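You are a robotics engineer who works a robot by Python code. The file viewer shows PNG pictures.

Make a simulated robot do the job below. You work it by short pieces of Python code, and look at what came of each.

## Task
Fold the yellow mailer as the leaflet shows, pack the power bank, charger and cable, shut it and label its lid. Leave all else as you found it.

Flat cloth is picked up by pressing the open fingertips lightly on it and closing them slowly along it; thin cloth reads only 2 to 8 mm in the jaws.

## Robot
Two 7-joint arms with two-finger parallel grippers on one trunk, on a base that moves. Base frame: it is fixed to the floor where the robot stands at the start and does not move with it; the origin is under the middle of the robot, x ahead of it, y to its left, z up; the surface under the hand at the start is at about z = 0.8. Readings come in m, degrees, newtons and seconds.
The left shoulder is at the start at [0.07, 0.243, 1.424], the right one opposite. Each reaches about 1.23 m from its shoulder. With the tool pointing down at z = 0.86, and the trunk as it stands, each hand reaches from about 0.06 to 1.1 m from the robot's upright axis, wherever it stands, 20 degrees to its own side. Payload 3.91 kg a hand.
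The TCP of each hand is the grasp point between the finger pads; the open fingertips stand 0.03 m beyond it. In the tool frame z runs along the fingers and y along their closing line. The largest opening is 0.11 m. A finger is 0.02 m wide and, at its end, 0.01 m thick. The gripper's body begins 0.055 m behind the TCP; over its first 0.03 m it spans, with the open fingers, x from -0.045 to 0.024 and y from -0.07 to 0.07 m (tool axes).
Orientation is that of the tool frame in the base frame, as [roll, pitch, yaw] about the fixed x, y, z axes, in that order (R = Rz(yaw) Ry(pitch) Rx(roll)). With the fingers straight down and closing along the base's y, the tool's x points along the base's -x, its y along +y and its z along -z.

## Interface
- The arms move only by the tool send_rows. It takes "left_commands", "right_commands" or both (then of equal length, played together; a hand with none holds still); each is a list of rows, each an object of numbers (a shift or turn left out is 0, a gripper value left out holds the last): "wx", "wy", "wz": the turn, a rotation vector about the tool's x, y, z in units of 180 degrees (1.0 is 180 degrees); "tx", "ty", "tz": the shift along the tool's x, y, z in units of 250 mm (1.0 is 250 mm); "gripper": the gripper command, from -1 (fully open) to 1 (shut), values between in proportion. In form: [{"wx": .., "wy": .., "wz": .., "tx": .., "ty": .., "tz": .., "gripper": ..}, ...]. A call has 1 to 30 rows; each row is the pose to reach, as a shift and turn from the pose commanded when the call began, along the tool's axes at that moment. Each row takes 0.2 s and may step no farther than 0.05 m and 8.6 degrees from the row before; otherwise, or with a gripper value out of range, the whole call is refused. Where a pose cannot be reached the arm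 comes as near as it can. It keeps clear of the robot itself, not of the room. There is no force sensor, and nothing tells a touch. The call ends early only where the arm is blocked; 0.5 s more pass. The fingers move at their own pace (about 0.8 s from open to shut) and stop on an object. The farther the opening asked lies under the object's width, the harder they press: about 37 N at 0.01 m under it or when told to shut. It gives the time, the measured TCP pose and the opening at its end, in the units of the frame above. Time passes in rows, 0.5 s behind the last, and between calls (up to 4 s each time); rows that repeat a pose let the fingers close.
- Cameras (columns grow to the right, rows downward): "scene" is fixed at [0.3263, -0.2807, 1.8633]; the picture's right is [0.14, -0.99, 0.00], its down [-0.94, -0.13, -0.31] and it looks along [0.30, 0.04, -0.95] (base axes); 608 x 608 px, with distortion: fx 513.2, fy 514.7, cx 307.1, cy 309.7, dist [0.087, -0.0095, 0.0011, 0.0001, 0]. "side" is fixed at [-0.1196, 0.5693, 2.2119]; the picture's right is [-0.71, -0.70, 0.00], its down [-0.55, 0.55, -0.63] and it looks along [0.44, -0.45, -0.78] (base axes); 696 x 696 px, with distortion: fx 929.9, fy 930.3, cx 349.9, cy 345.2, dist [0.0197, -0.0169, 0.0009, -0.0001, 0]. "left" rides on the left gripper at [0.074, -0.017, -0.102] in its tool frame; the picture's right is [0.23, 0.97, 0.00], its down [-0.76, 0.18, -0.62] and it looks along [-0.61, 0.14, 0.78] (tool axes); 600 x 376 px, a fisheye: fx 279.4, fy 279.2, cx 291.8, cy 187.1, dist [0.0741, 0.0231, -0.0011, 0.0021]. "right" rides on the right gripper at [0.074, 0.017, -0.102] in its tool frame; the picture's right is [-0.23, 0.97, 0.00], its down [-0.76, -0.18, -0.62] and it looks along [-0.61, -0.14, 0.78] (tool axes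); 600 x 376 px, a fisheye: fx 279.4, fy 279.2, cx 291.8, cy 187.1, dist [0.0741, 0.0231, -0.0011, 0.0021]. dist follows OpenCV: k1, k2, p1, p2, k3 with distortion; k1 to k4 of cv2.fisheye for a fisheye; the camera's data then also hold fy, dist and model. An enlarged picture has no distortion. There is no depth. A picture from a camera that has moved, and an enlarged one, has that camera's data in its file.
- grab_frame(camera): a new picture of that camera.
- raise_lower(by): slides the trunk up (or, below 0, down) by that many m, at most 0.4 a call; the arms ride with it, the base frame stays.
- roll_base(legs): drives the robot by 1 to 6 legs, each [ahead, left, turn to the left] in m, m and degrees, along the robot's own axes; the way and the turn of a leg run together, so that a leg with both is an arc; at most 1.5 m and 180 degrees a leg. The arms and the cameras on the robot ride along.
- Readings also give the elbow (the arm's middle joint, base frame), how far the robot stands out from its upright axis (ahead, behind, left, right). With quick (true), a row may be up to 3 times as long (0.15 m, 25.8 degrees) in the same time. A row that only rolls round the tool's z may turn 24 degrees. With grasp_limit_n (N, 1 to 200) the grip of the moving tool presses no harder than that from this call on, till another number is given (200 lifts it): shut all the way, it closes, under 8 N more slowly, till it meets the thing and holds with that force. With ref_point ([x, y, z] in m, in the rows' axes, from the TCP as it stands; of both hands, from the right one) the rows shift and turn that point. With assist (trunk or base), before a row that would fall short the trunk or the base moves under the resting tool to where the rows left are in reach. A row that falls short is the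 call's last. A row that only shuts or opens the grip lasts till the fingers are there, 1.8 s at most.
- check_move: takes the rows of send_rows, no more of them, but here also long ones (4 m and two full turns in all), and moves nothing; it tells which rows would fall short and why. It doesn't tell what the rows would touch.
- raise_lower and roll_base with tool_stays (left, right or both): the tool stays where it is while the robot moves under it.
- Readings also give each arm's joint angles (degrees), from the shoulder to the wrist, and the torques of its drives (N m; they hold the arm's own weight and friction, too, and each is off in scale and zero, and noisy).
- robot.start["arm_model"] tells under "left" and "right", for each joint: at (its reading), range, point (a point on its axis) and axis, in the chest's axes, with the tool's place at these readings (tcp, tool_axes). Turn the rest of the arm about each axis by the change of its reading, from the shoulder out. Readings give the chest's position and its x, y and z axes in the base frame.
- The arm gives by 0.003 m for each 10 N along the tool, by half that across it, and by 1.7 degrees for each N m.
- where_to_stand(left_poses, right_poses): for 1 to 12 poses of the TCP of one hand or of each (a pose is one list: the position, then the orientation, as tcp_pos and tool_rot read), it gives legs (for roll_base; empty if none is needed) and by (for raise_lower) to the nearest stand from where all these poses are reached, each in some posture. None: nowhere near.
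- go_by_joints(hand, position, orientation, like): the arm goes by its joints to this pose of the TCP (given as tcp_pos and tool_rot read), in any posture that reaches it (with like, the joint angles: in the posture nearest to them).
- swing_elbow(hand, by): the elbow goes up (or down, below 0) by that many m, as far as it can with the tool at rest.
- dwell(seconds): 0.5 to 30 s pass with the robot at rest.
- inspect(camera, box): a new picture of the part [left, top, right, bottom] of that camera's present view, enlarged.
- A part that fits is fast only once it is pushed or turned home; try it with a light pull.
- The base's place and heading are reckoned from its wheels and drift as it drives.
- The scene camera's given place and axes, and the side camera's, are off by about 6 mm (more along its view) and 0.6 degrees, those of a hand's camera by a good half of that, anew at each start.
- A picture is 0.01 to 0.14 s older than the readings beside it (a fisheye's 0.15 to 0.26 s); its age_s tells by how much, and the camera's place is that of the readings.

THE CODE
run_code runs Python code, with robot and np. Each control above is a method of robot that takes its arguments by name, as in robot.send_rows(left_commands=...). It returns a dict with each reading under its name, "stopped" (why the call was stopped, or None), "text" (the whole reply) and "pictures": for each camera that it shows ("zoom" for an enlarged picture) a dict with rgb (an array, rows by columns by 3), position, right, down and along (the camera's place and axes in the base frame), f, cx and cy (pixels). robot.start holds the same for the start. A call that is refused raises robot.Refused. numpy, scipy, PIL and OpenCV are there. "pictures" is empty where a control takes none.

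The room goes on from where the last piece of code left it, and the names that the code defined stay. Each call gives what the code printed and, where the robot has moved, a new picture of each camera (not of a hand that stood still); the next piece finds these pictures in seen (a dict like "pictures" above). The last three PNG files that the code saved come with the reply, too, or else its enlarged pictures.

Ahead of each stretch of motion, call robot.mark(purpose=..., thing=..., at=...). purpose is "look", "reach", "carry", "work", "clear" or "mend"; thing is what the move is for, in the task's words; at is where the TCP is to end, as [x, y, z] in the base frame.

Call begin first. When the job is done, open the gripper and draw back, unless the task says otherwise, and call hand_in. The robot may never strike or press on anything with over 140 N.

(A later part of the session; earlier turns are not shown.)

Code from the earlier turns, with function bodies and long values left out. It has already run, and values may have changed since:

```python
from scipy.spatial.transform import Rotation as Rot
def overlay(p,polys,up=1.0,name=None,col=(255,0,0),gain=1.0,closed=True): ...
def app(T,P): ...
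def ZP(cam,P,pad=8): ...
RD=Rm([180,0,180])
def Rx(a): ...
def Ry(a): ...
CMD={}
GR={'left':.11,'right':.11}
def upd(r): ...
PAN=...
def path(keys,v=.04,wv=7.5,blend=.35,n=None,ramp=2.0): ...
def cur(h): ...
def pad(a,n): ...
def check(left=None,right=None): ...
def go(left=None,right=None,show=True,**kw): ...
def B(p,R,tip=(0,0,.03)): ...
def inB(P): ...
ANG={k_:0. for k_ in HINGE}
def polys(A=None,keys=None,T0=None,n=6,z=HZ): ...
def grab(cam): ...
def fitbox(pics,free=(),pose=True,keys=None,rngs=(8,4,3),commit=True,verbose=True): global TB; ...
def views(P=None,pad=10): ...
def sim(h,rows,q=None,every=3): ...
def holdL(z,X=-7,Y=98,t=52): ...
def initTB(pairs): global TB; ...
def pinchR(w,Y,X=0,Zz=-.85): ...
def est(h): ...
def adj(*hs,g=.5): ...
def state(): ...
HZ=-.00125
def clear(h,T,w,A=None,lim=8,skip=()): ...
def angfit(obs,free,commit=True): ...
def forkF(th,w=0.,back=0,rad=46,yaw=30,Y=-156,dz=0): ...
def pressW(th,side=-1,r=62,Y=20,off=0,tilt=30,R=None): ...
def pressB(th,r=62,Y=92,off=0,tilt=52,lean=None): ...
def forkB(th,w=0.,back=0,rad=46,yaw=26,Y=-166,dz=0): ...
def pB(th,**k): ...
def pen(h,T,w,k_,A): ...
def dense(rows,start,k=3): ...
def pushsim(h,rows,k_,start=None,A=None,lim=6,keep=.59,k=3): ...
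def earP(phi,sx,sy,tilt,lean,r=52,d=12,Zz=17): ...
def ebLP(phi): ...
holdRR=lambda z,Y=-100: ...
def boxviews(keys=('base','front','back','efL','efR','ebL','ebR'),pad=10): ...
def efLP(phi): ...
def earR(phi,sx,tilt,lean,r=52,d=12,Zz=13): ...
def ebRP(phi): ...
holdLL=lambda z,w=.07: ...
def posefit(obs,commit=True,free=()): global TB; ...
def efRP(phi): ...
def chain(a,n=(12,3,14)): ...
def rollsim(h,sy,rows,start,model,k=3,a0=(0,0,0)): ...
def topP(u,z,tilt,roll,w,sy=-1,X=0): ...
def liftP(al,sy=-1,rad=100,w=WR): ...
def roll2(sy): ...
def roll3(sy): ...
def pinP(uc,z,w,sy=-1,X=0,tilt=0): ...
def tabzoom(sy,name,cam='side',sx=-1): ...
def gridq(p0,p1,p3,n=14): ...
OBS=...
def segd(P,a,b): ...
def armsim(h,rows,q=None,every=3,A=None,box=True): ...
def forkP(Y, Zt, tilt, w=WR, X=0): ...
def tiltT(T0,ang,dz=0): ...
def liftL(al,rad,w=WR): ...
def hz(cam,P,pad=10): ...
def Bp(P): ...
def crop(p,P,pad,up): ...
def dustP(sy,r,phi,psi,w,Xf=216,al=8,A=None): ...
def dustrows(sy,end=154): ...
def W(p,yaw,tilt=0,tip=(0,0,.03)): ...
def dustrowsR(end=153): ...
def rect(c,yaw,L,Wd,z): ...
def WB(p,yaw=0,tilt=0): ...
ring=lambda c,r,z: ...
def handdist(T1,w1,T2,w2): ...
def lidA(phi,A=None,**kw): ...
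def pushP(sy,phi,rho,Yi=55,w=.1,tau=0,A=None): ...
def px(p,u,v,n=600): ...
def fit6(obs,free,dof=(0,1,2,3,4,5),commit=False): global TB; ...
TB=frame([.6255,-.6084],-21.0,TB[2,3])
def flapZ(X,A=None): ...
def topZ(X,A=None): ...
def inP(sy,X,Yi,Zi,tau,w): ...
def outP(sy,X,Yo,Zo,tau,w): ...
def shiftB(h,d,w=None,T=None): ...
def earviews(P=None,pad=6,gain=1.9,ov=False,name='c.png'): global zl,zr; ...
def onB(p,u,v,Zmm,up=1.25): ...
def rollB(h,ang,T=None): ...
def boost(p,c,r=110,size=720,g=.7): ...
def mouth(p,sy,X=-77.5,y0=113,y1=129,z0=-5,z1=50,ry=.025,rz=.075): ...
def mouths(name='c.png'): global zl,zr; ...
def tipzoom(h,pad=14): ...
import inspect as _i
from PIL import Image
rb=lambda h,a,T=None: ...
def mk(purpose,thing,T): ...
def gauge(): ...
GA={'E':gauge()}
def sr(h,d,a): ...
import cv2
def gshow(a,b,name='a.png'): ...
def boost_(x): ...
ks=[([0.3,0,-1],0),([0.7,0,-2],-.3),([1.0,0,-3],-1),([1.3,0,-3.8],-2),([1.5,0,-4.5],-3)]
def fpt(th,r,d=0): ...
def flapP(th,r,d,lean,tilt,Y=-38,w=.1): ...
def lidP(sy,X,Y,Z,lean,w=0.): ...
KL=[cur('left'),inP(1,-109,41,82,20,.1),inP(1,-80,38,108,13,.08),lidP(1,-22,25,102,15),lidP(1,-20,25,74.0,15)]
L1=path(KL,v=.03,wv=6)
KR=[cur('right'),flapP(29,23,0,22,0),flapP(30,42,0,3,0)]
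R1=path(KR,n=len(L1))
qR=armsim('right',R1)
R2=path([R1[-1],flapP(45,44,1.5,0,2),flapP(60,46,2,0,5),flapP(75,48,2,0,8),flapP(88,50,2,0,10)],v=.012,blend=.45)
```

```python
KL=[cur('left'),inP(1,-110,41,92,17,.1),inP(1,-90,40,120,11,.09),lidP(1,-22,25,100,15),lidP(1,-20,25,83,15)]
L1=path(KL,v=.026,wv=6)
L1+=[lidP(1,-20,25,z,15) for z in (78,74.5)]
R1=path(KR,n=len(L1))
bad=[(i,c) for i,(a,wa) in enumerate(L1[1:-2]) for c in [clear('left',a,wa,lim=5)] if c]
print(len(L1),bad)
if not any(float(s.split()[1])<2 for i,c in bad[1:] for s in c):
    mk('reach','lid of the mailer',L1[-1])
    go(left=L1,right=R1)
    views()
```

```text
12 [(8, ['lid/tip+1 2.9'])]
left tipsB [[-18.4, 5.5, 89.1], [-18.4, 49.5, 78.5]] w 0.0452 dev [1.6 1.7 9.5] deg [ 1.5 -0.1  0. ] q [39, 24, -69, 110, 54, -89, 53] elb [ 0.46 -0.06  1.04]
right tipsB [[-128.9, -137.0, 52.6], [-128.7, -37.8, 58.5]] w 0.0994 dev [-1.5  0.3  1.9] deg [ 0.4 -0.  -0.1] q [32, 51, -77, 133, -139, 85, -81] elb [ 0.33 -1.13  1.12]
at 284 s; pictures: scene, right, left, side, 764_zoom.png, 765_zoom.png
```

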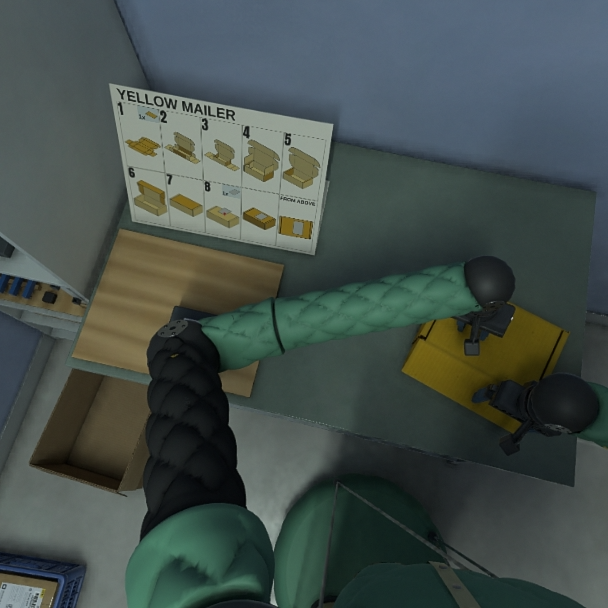

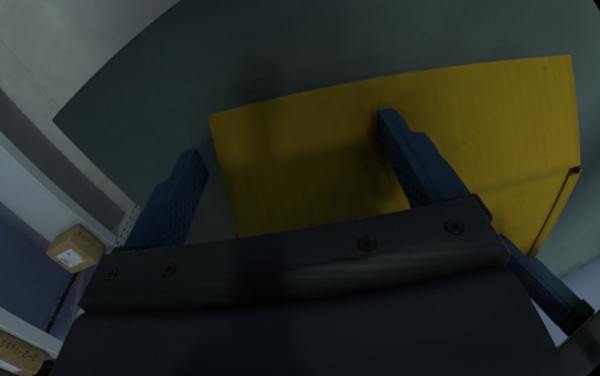

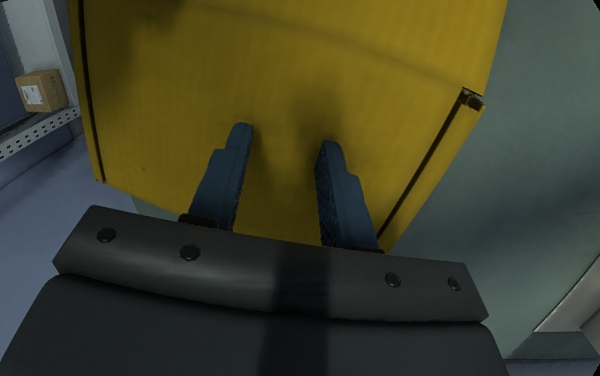

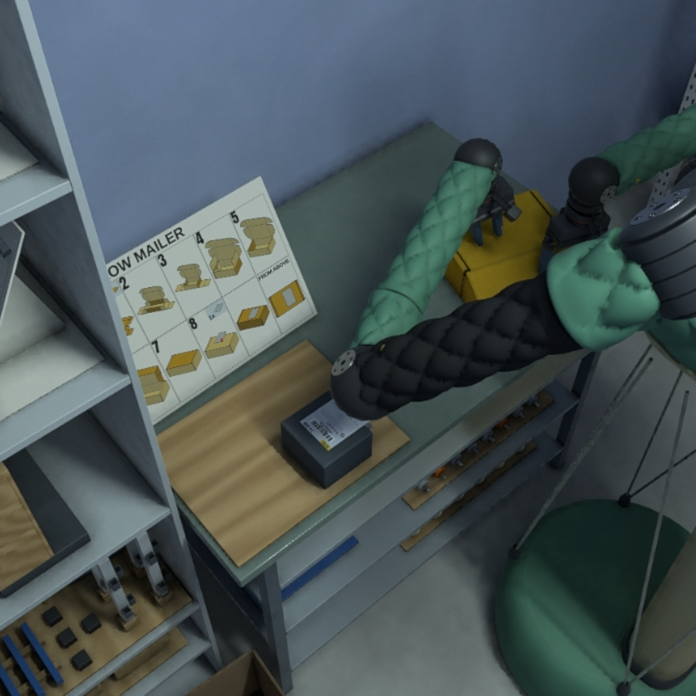

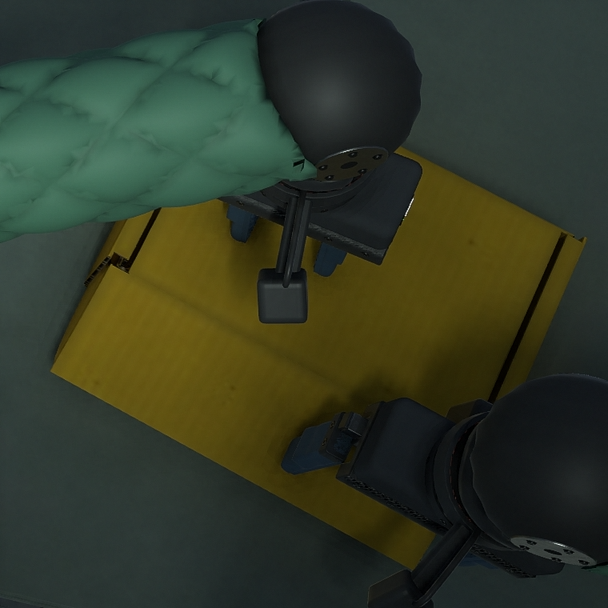

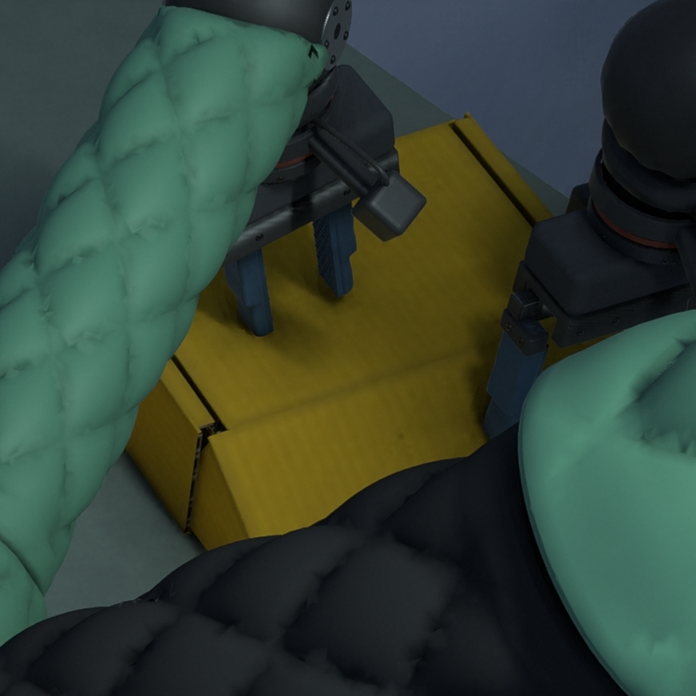

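```python
P=np.array([[-150,135,40],[85,135,80],[85,-140,80],[-150,-140,40]],float)
sc=ZP('scene',Bp(P),6); sd=ZP('side',Bp(P),6)
ks_=['lid','flap','outL','outR','topL','topR']
Image.fromarray(overlay(sc,polys(keys=ks_),2,gain=1.8)).save('a.png')
Image.fromarray(overlay(sd,polys(keys=ks_),1.8,gain=1.8)).save('b.png')
print({k:np.round(np.array(PAN[k][-1] if isinstance(PAN[k],(list,tuple)) else PAN[k])*1,4).tolist() for k in ks_})
print(HZ)
```

```text
{'lid': [310.5, -110.5], 'flap': [388.5, -121.5], 'outL': [-78, 203], 'outR': [-78, -203], 'topL': [-74, 213], 'topR': [-74, -213]}
-0.00125
at 285 s; pictures: a.png, b.png
```

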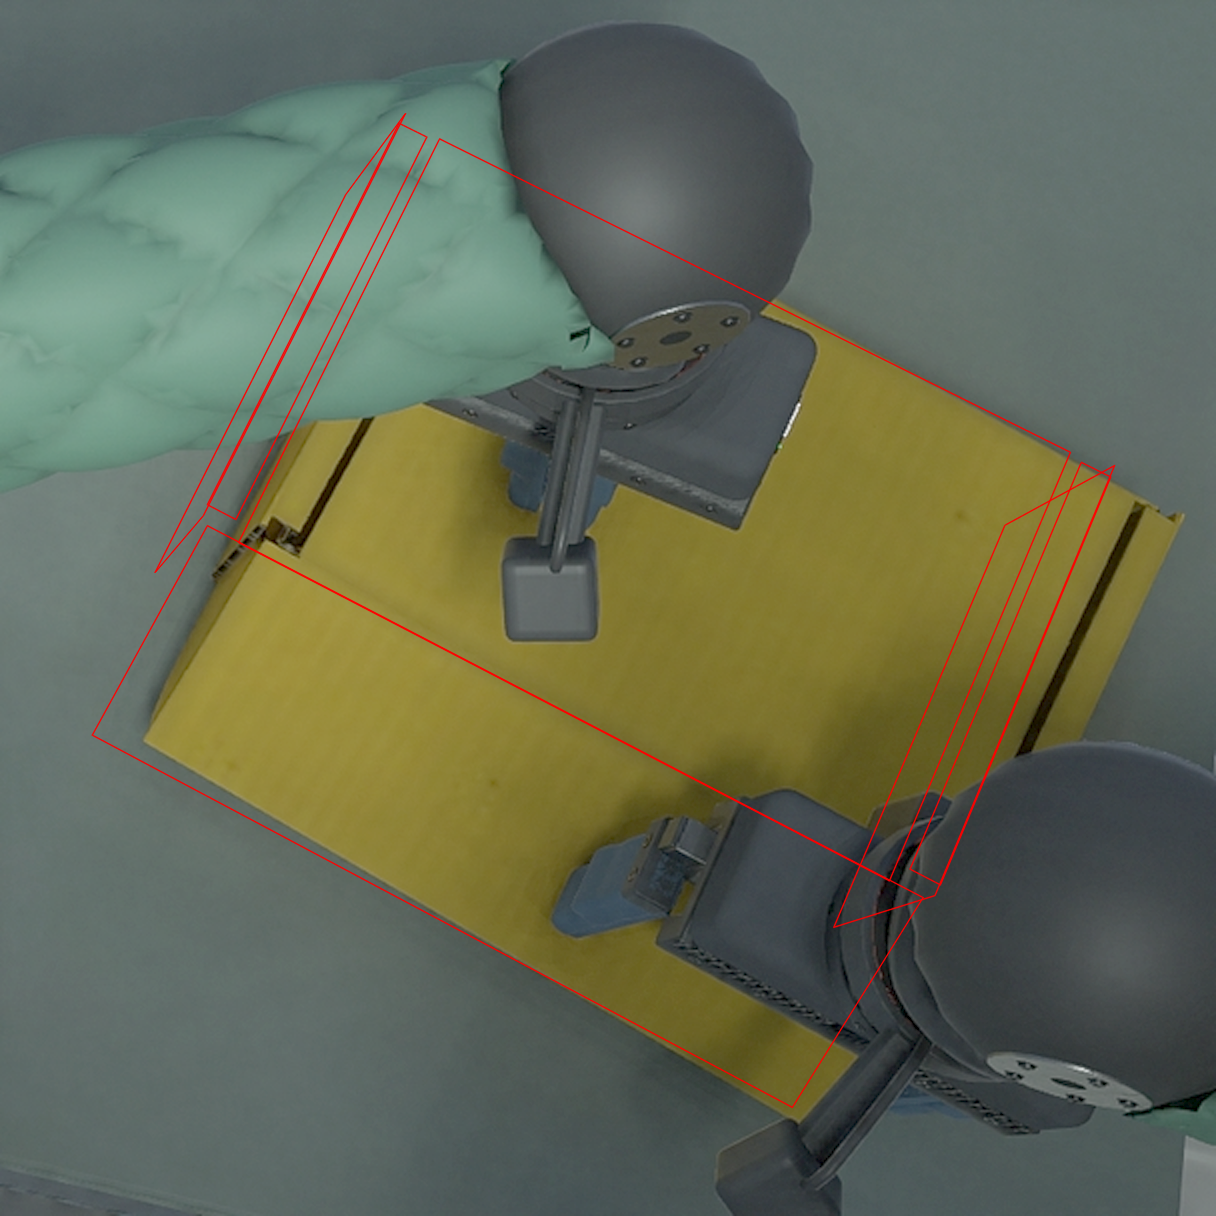

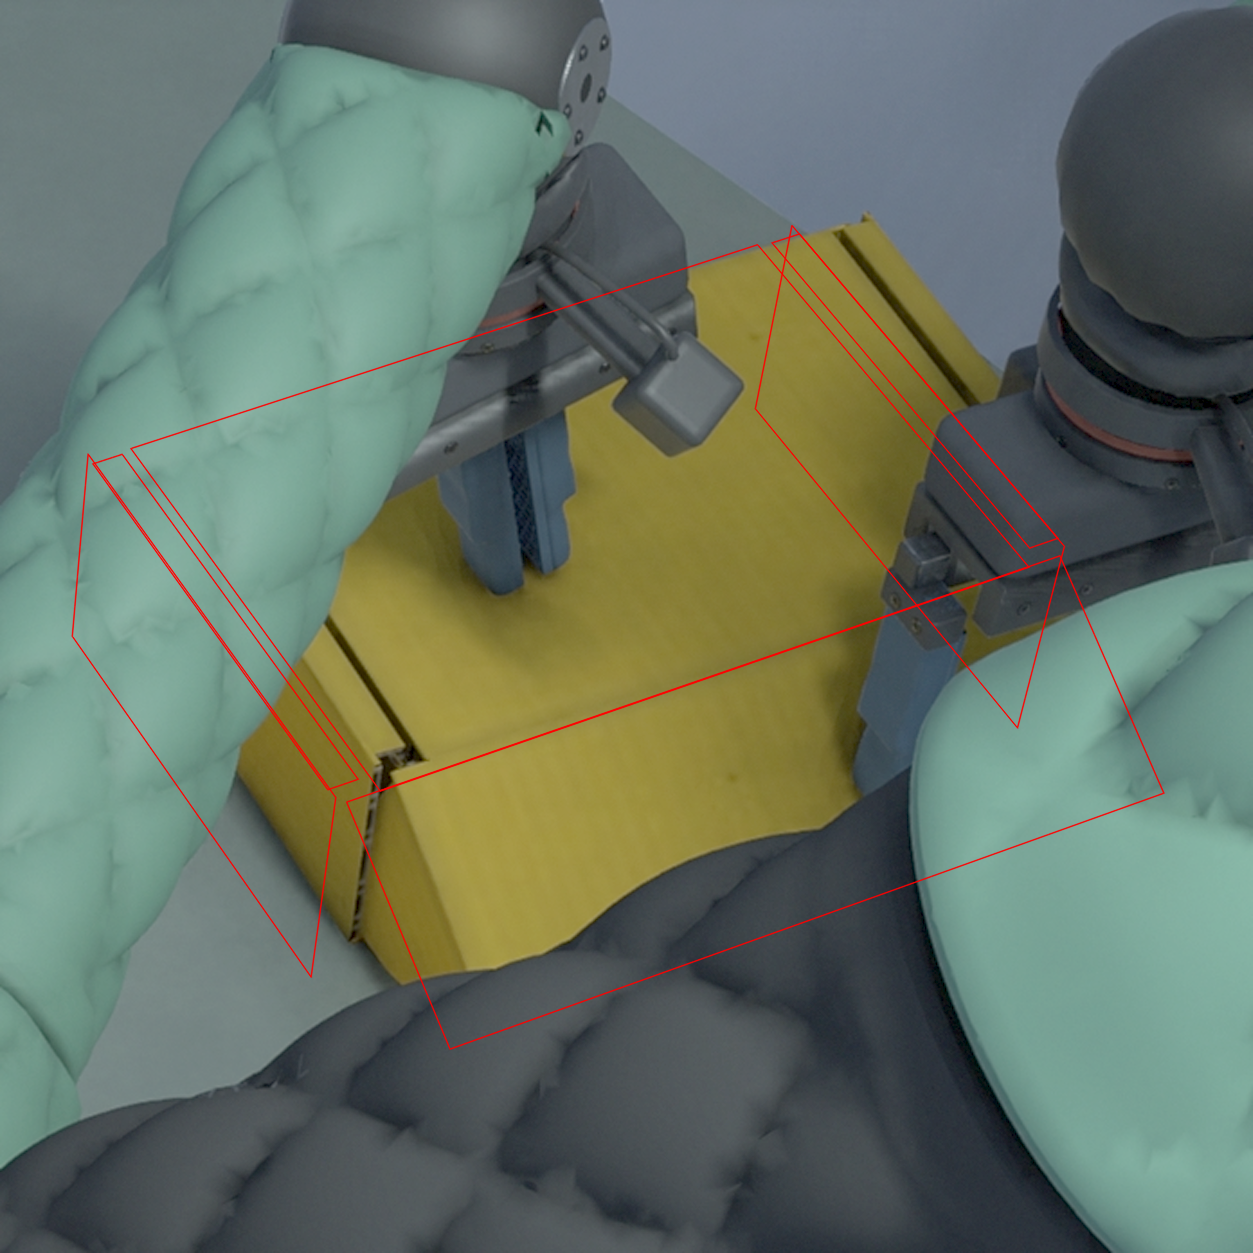

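```python
r=robot.grab_frame(camera='right'); print(r['text'][:900])
pl=grab('left'); pr=grab('right')
Image.fromarray(np.clip(np.vstack([pl['rgb'],pr['rgb']])*1.7,0,255).astype(np.uint8)).resize((1200,1504),Image.LANCZOS).save('a.png')
sc=ZP('scene',Bp(P),6); sd=ZP('side',Bp(P),6)
Image.fromarray(overlay(sc,[],2,gain=1.8)).save('b.png')
Image.fromarray(overlay(sd,[],1.8,gain=1.8)).save('c.png')
```

```text
taken
at 285 s; pictures: a.png, b.png, c.png
```

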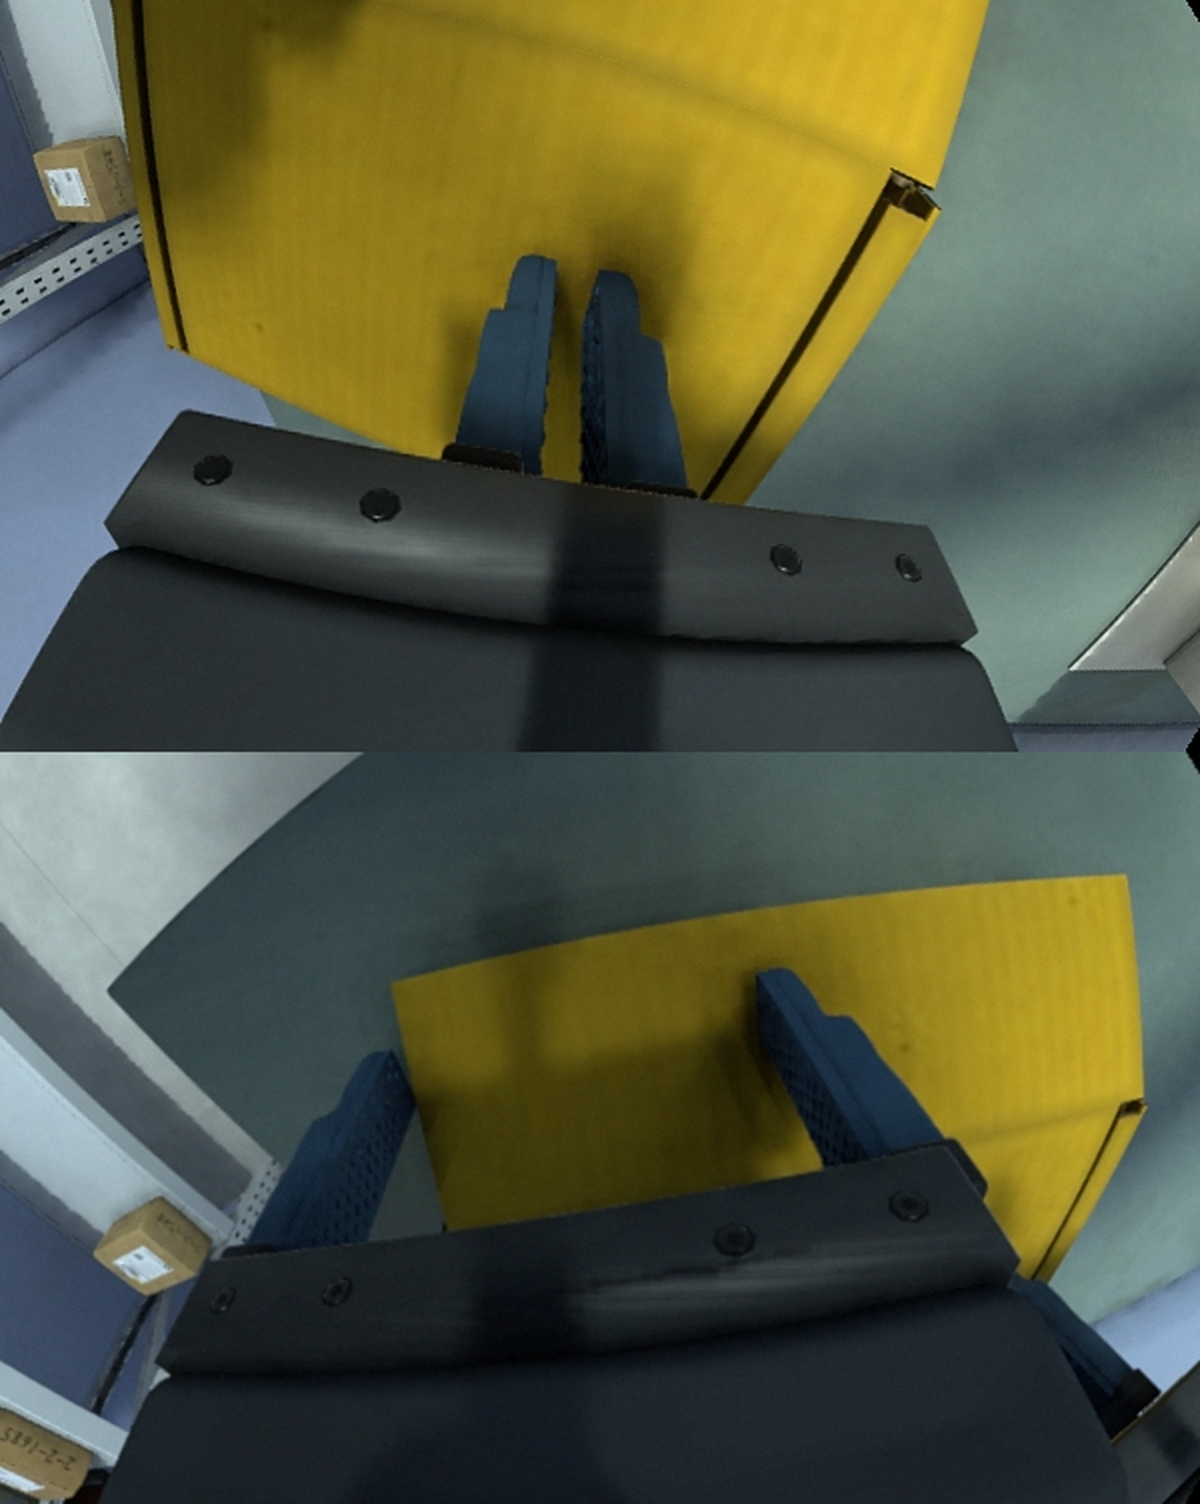

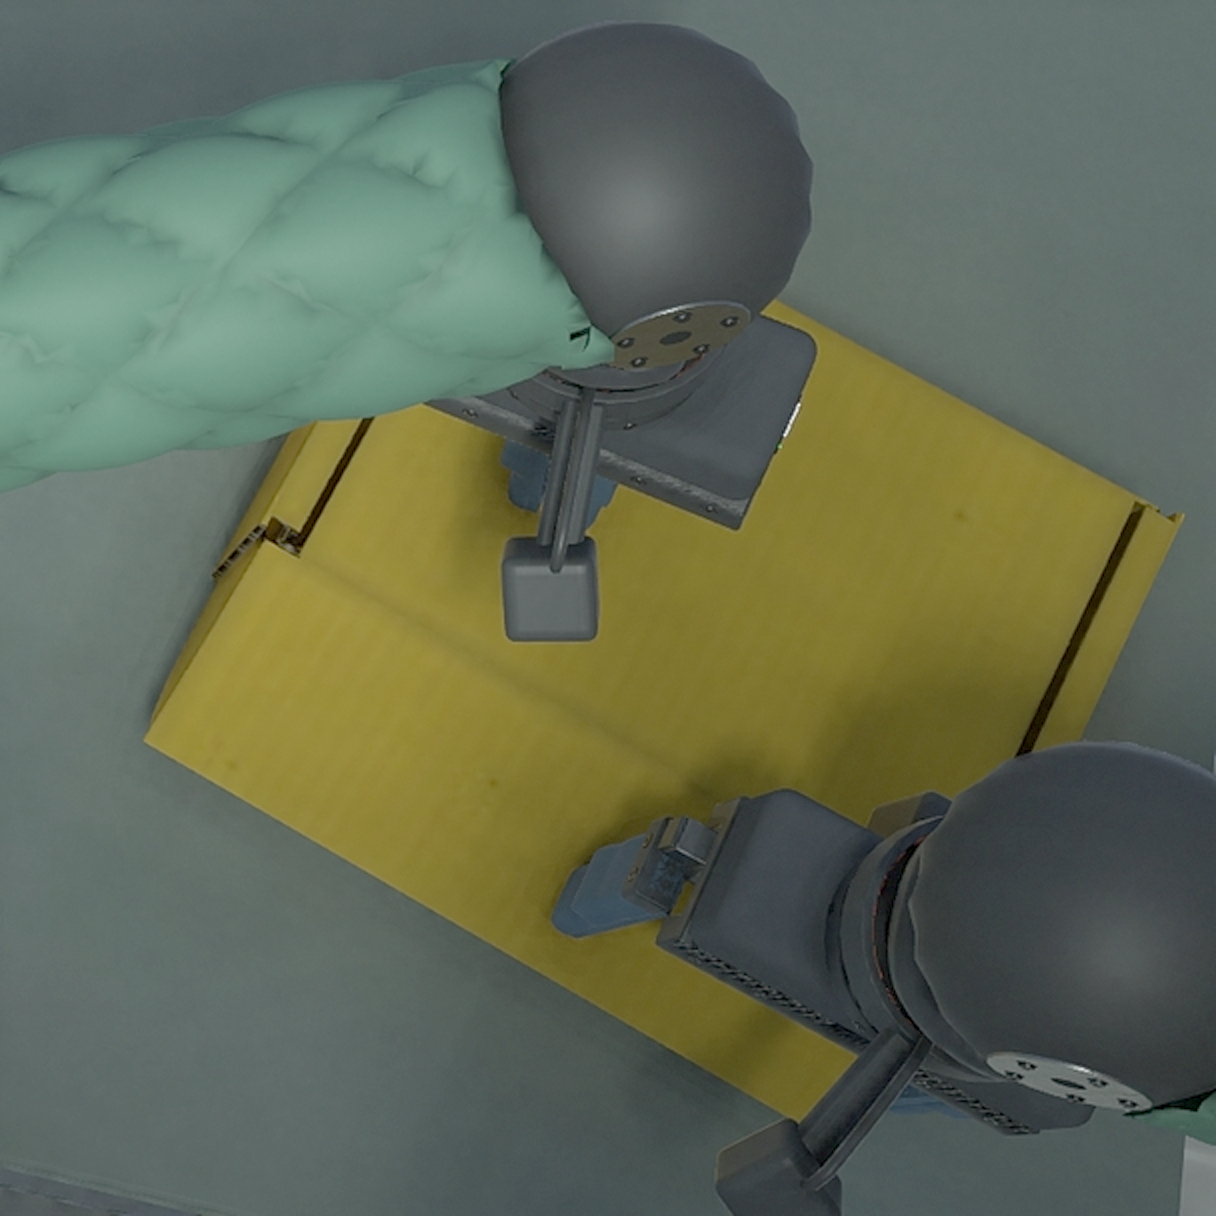

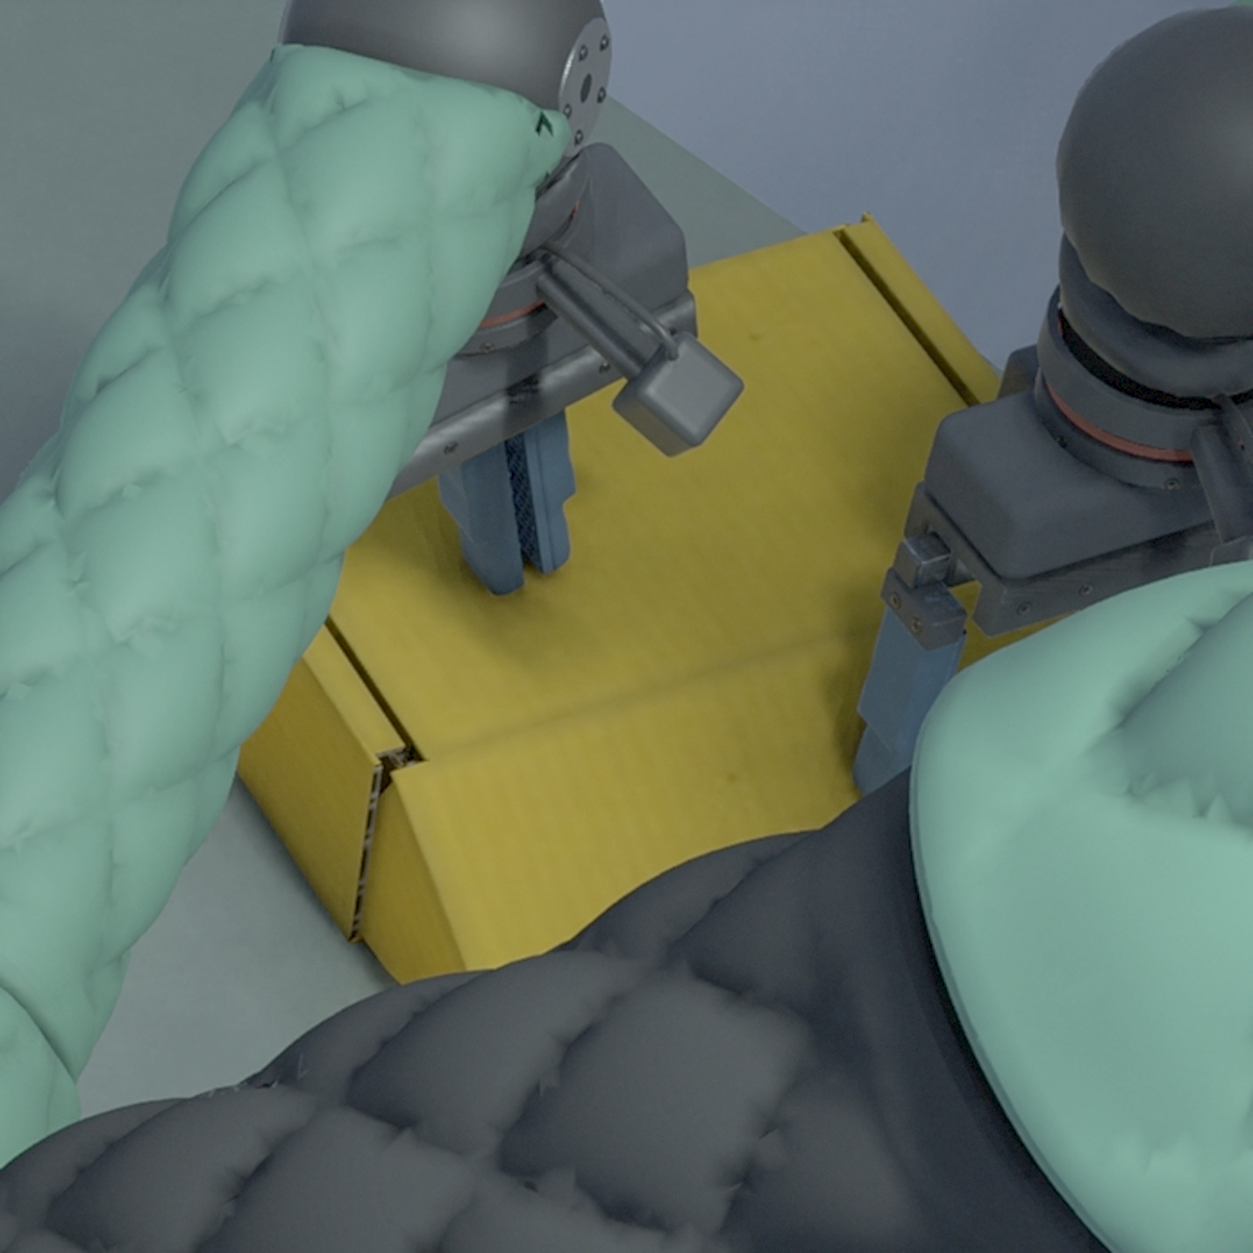

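```python
upd(r) if 'left_tcp_pos' in r else print([k for k in r if k!='pictures'][:6])
obs=[(sc,2,'outL',(-78,203),(266,524)),(sc,2,'outR',(78,-203),(1182,515)),(sc,2,'outL',(-78,124.5),(215,577)),(sc,2,'flap',(388.5,121.5),(146,740)),
(sd,1.8,'outL',(-78,203),(376,766)),(sd,1.8,'outL',(-78,124.5),(353,939)),(sd,1.8,'outR',(78,-203),(867,214)),
(pr,2,'flap',(388.5,-121.5),(392,230)),(pr,2,'flap',(388.5,121.5),(1126,123)),(pl,2,'outL',(-78,203),(938,210)),(pl,2,'outR',(78,-203),(170,347))]
A_,T_=fit6(obs,['flap'],dof=(0,1,5))
print(np.round(inB(T_[:3,3][None]),1))
state()
```

```text
['stopped', 'text', 'taken']
pos [ 619.4 -629.   802.5] rpy [  0.    0.  -23.4] {'flap': 29.6} res [-0.8 -0.4  0.8 -1.3 -1.4  0.7 -0.6 -0.9  0.5 -1.1 -0.4  0.9 -0.3 -1.4 -0.9  0.8  0.1  0.4  1.7 -0.6 -3.4 -0.4]
[[  1.7 -21.5   0. ]]
left tipsB [[-17.3, 5.8, 87.4], [-17.3, 49.7, 76.7]] w 0.0452 dev [2.5 2.1 7.7] deg [ 1.3 -0.3  0. ] q [39, 24, -69, 110, 54, -89, 53] elb [ 0.46 -0.06  1.04]
right tipsB [[-128.5, -137.4, 52.9], [-128.3, -38.1, 58.4]] w 0.0994 dev [-1.1  0.1  1.9] deg [ 0.2 -0.  -0.1] q [32, 51, -77, 133, -139, 85, -81] elb [ 0.33 -1.13  1.12]
at 285 s; pictures: none, as the robot has not moved
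```

```python
A_,T_=fit6(obs,['flap'],dof=(0,1,5),commit=True)
print(np.round(inB(app(CMD['right'],[[-.01,.05,.03],[-.01,-.05,.03]])),1), np.round(inB(app(CMD['left'],[[0,0.006,.03]])),1))
fp=lambda th,r,d,tilt: flapP(th,r,d,0,tilt,Y=-21,w=.11)
R2=path([cur('right'),fp(34,43,0.5,0),fp(45,44,1.5,2),fp(60,46,2,5),fp(75,48,2,8),fp(86,50,2,10)],v=.007,blend=.45)
R2=[(T,.11) for T,w in R2]
print(len(R2),[clear('right',b,wb,skip=('flap',)) for b,wb in R2], handdist(CMD['left'],.011,*R2[-1]))
mk('work','front flap of the mailer',R2[-1])
go(left=[(CMD['left'].copy(),.011)],right=R2)
views()
```

```text
pos [ 619.4 -629.   802.5] rpy [  0.    0.  -23.4] {'flap': 29.6} res [-0.8 -0.4  0.8 -1.3 -1.4  0.7 -0.6 -0.9  0.5 -1.1 -0.4  0.9 -0.3 -1.4 -0.9  0.8  0.1  0.4  1.7 -0.6 -3.4 -0.4]
[[-118.2  -21.6   56.3]
 [-114.  -121.3   51.1]] [[-23.9  51.3  72.9]]
9 [['lockR/tip-1 6.0'], [], [], [], [], [], [], ['front/tip+1 4.7'], ['front/tip+1 3.2', 'outR/tip-1 7.0']] (61, 'neck/body')
left tipsB [[-20.6, 41.8, 82.3], [-21.0, 52.5, 79.6]] w 0.0111 dev [2.6 1.4 6.5] deg [ 0.5 -0.6 -0.4] q [39, 24, -69, 110, 54, -88, 52] elb [ 0.46 -0.06  1.04]
right tipsB [[-96.3, -131.2, 24.6], [-98.2, -20.9, 24.9]] w 0.1103 dev [-3.9 -0.2  0.3] deg [0.1 0.6 1. ] q [32, 50, -80, 130, -150, 88, -79] elb [ 0.33 -1.13  1.11]
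at 287 s; pictures: scene, right, left, side, 779_zoom.png, 780_zoom.png
```

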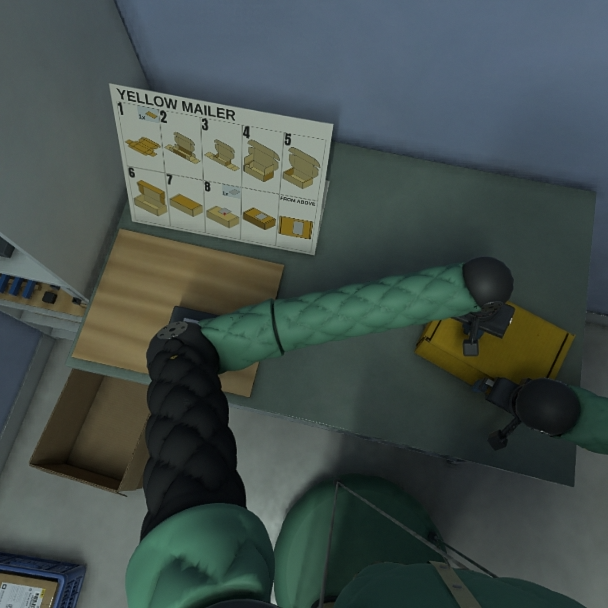

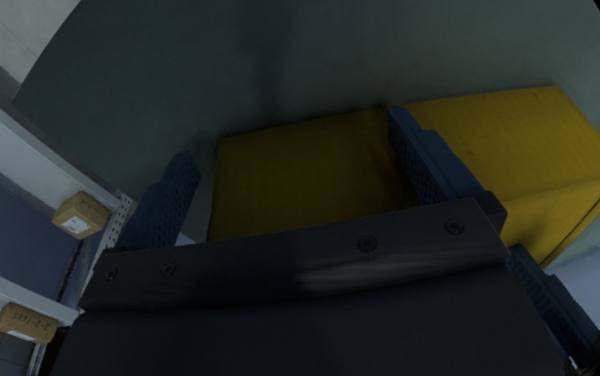

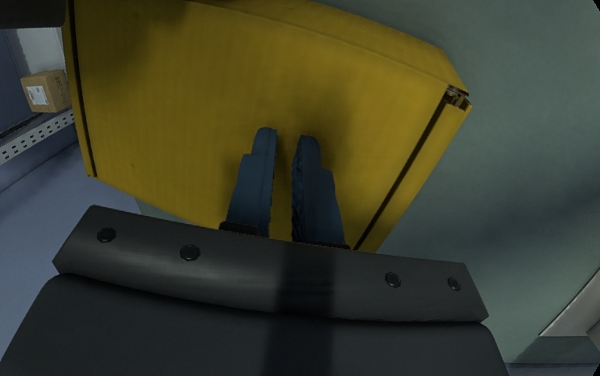

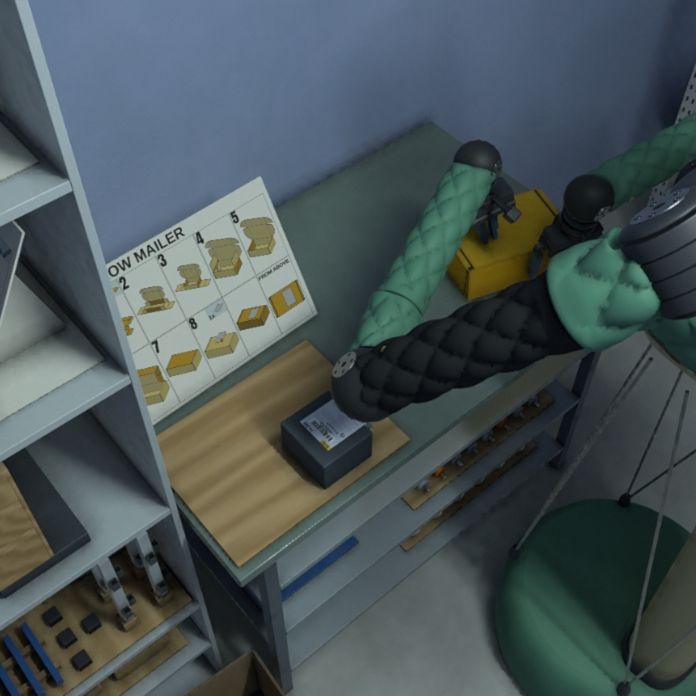

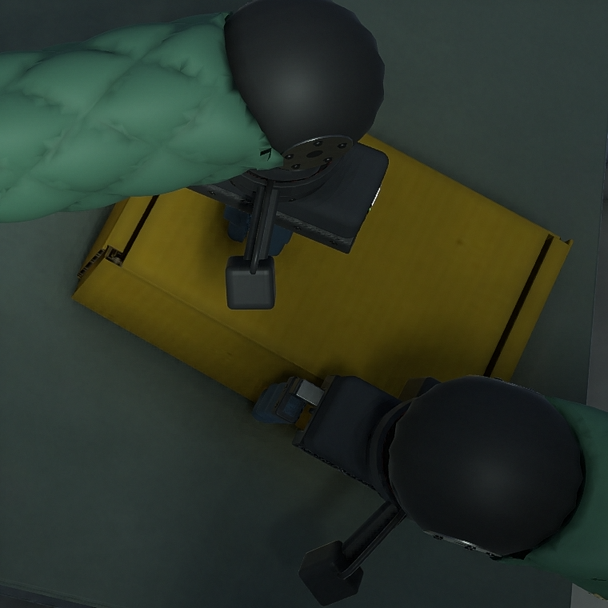

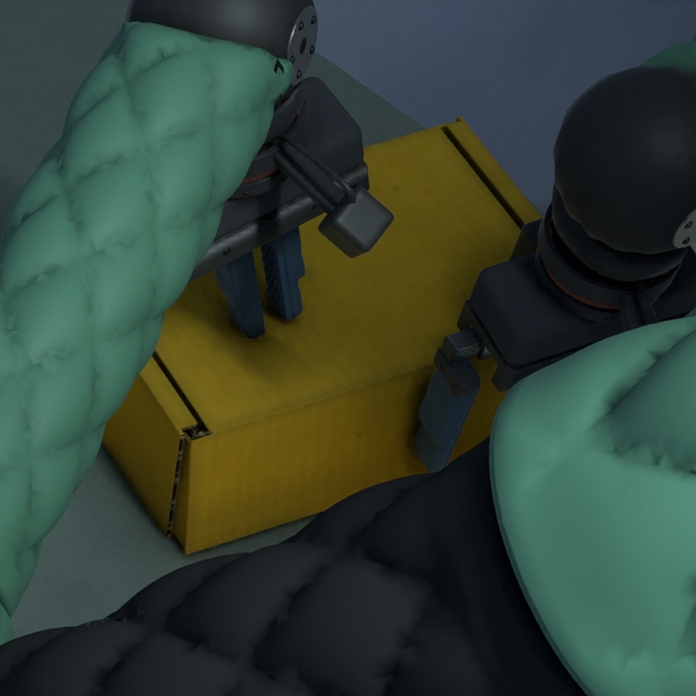

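```python
P=np.array([[-100,135,0],[85,135,80],[85,-135,80],[-100,-135,0]],float)
sc=ZP('scene',Bp(P),4); sd=ZP('side',Bp(P),4)
ANG['flap']=80
Image.fromarray(overlay(sc,polys(keys=ks_),2,gain=1.8)).save('a.png')
Image.fromarray(overlay(sd,polys(keys=ks_),1.8,gain=1.8)).save('b.png')
Pc=np.array([[-100,135,0],[-60,110,85],[-60,135,0],[-100,110,85]],float)
c1=ZP('side',Bp(Pc),4); c2=hz('left',Bp([[-95,100,78],[-65,130,78],[-95,130,78],[-65,100,78]]),8)
Image.fromarray(np.hstack([overlay(c1,[],1,gain=2.2),overlay(c2,[],696/600,gain=1.8)[:696]])).save('c.png')
```

```text
at 287 s; pictures: a.png, b.png, c.png
```

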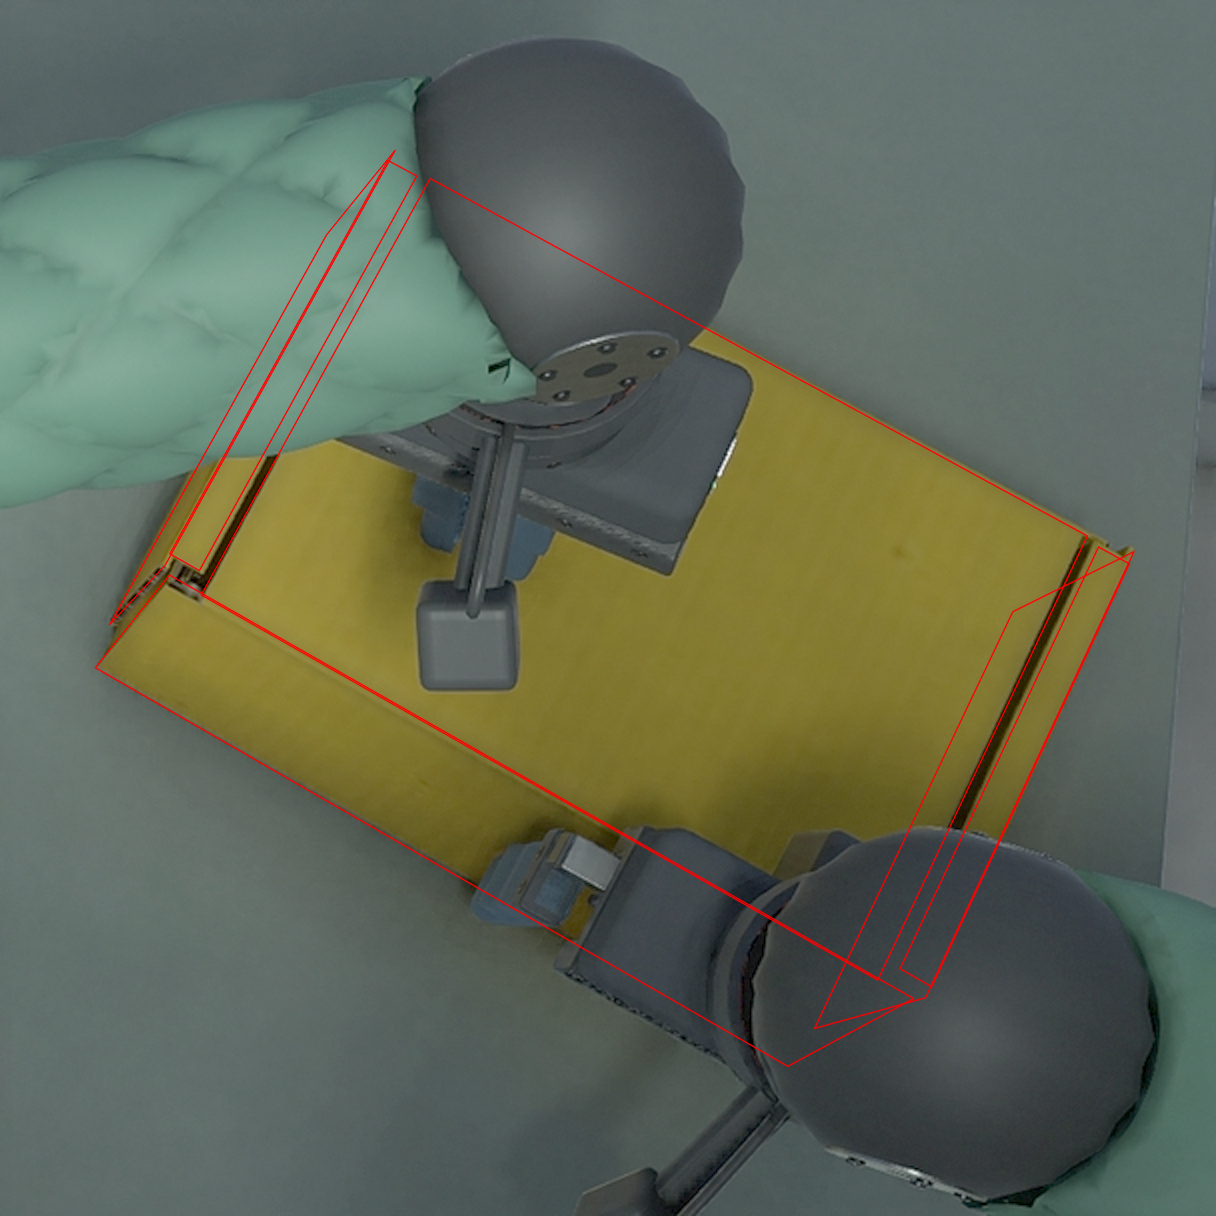

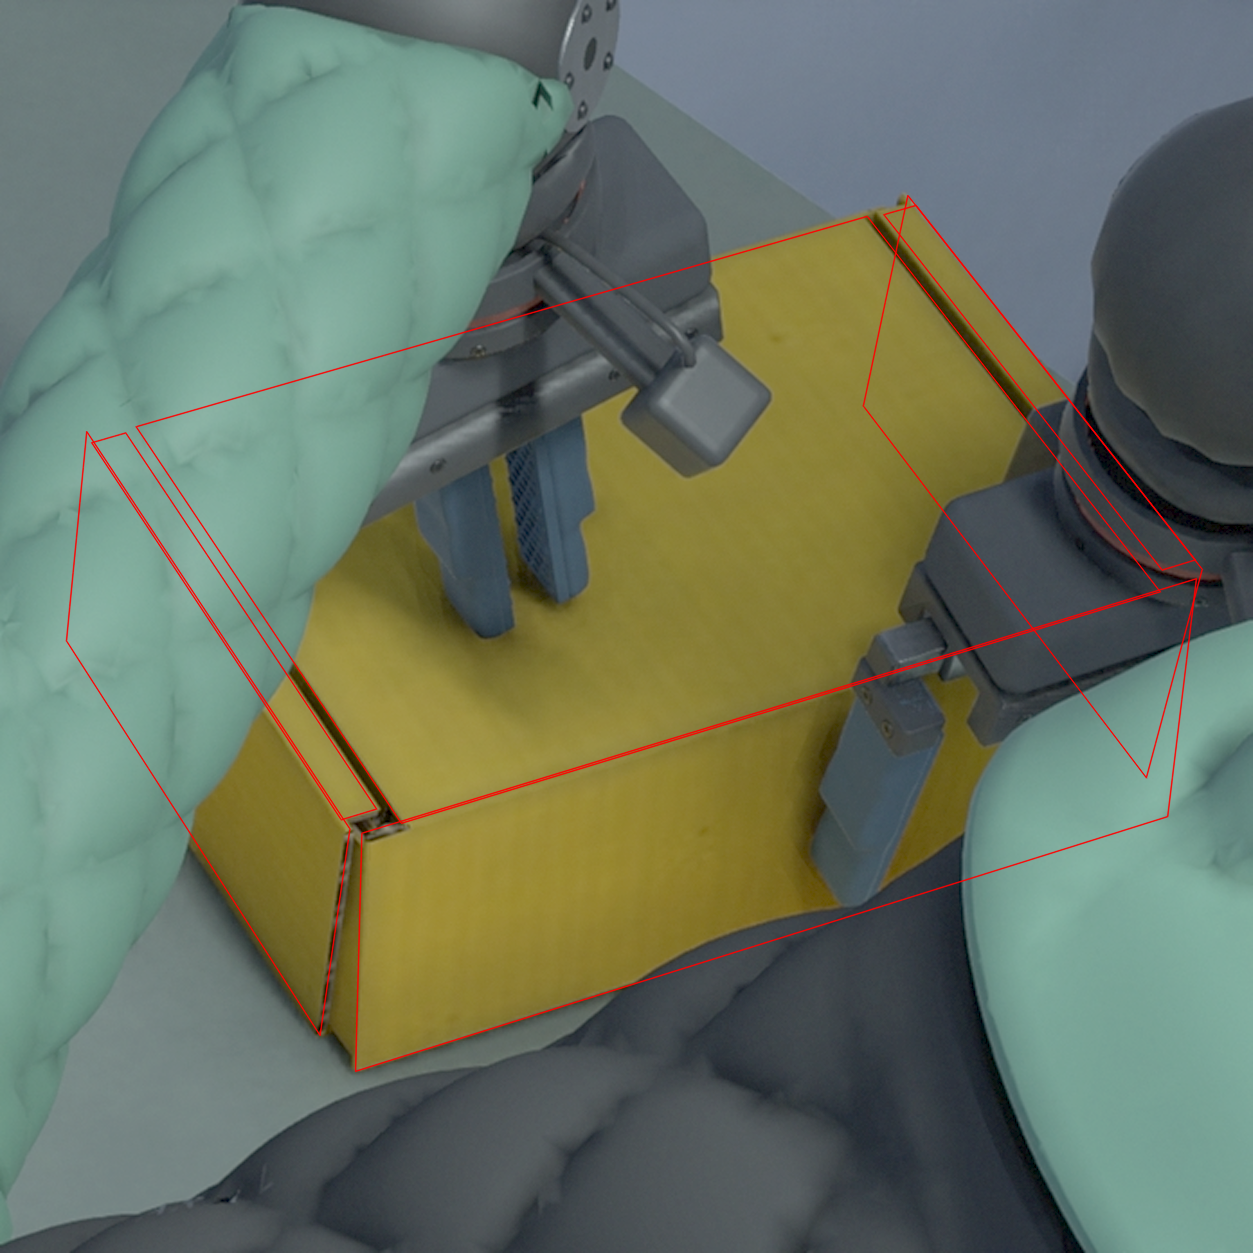

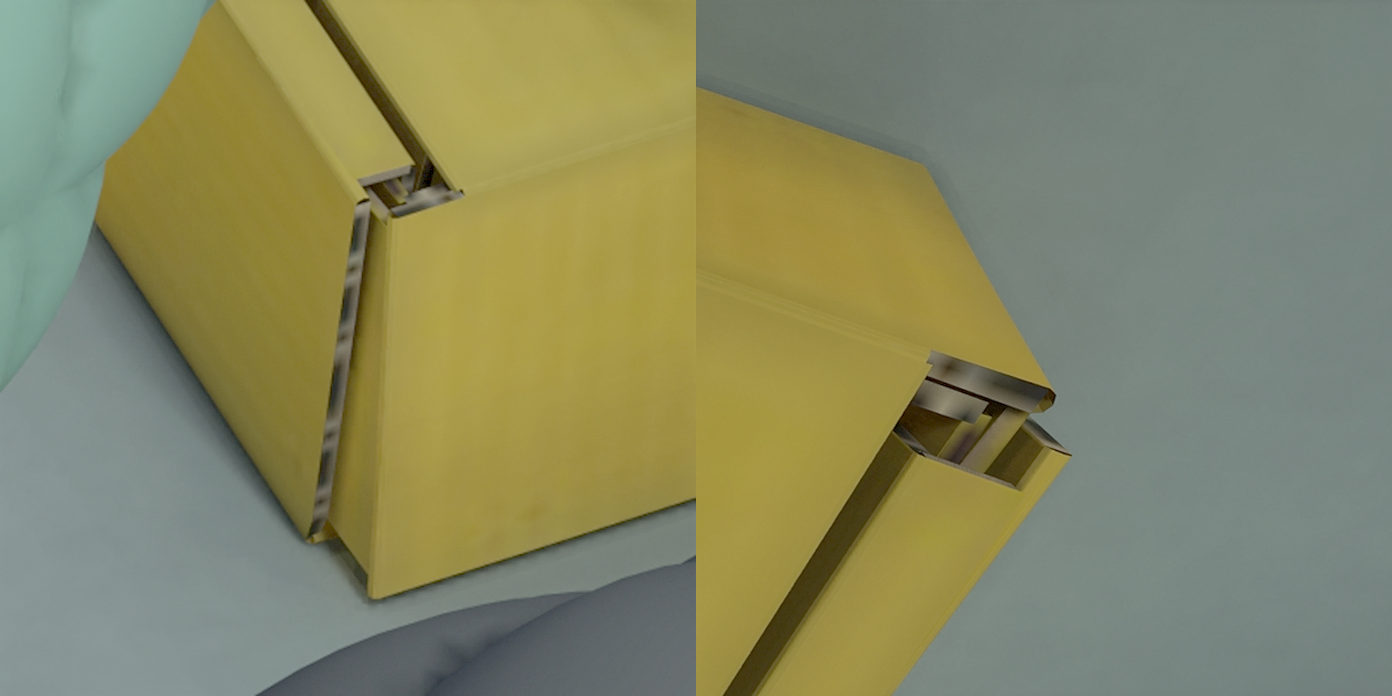

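```python
R3=[shiftB('right',[x,0,z]) for x,z in((2,-.5),(5,-1),(8,-1.5),(10.5,-1.5),(12,-1.5))]
L3=[shiftB('left',[0,0,-1]),shiftB('left',[0,0,-2])]
mk('work','front flap of the mailer',R3[-1])
go(left=L3,right=R3)
def boxlook(fl=None):
    global sc,sd,c1,c2
    if fl is not None: ANG['flap']=fl
    P=np.array([[-100,135,0],[85,135,80],[85,-135,80],[-100,-135,0]],float)
    sc=ZP('scene',Bp(P),4); sd=ZP('side',Bp(P),4)
    Image.fromarray(overlay(sc,polys(keys=ks_),2,gain=1.8)).save('a.png')
    Image.fromarray(overlay(sd,polys(keys=ks_),1.8,gain=1.8)).save('b.png')
    c1=ZP('side',Bp(Pc),4); c2=ZP('scene',Bp(Pc),4)
    Image.fromarray(np.hstack([overlay(c1,[],1,gain=2.2),cv2.resize(overlay(c2,[],1,gain=2.2),(696,696))])).save('c.png')
boxlook(90)
```

```text
left tipsB [[-19.8, 40.2, 82.6], [-20.2, 50.8, 79.9]] w 0.0109 dev [ 3.4 -0.2  8.8] deg [ 0.5 -0.7 -0.4] q [39, 24, -69, 110, 54, -88, 52] elb [ 0.46 -0.06  1.04]
right tipsB [[-83.2, -131.1, 23.6], [-85.4, -20.8, 23.3]] w 0.1103 dev [-3.   0.   0.5] deg [-0.2  0.6  1.2] q [33, 50, -80, 129, -149, 87, -80] elb [ 0.34 -1.13  1.11]
at 289 s; pictures: scene, right, side, a.png, b.png, c.png
```

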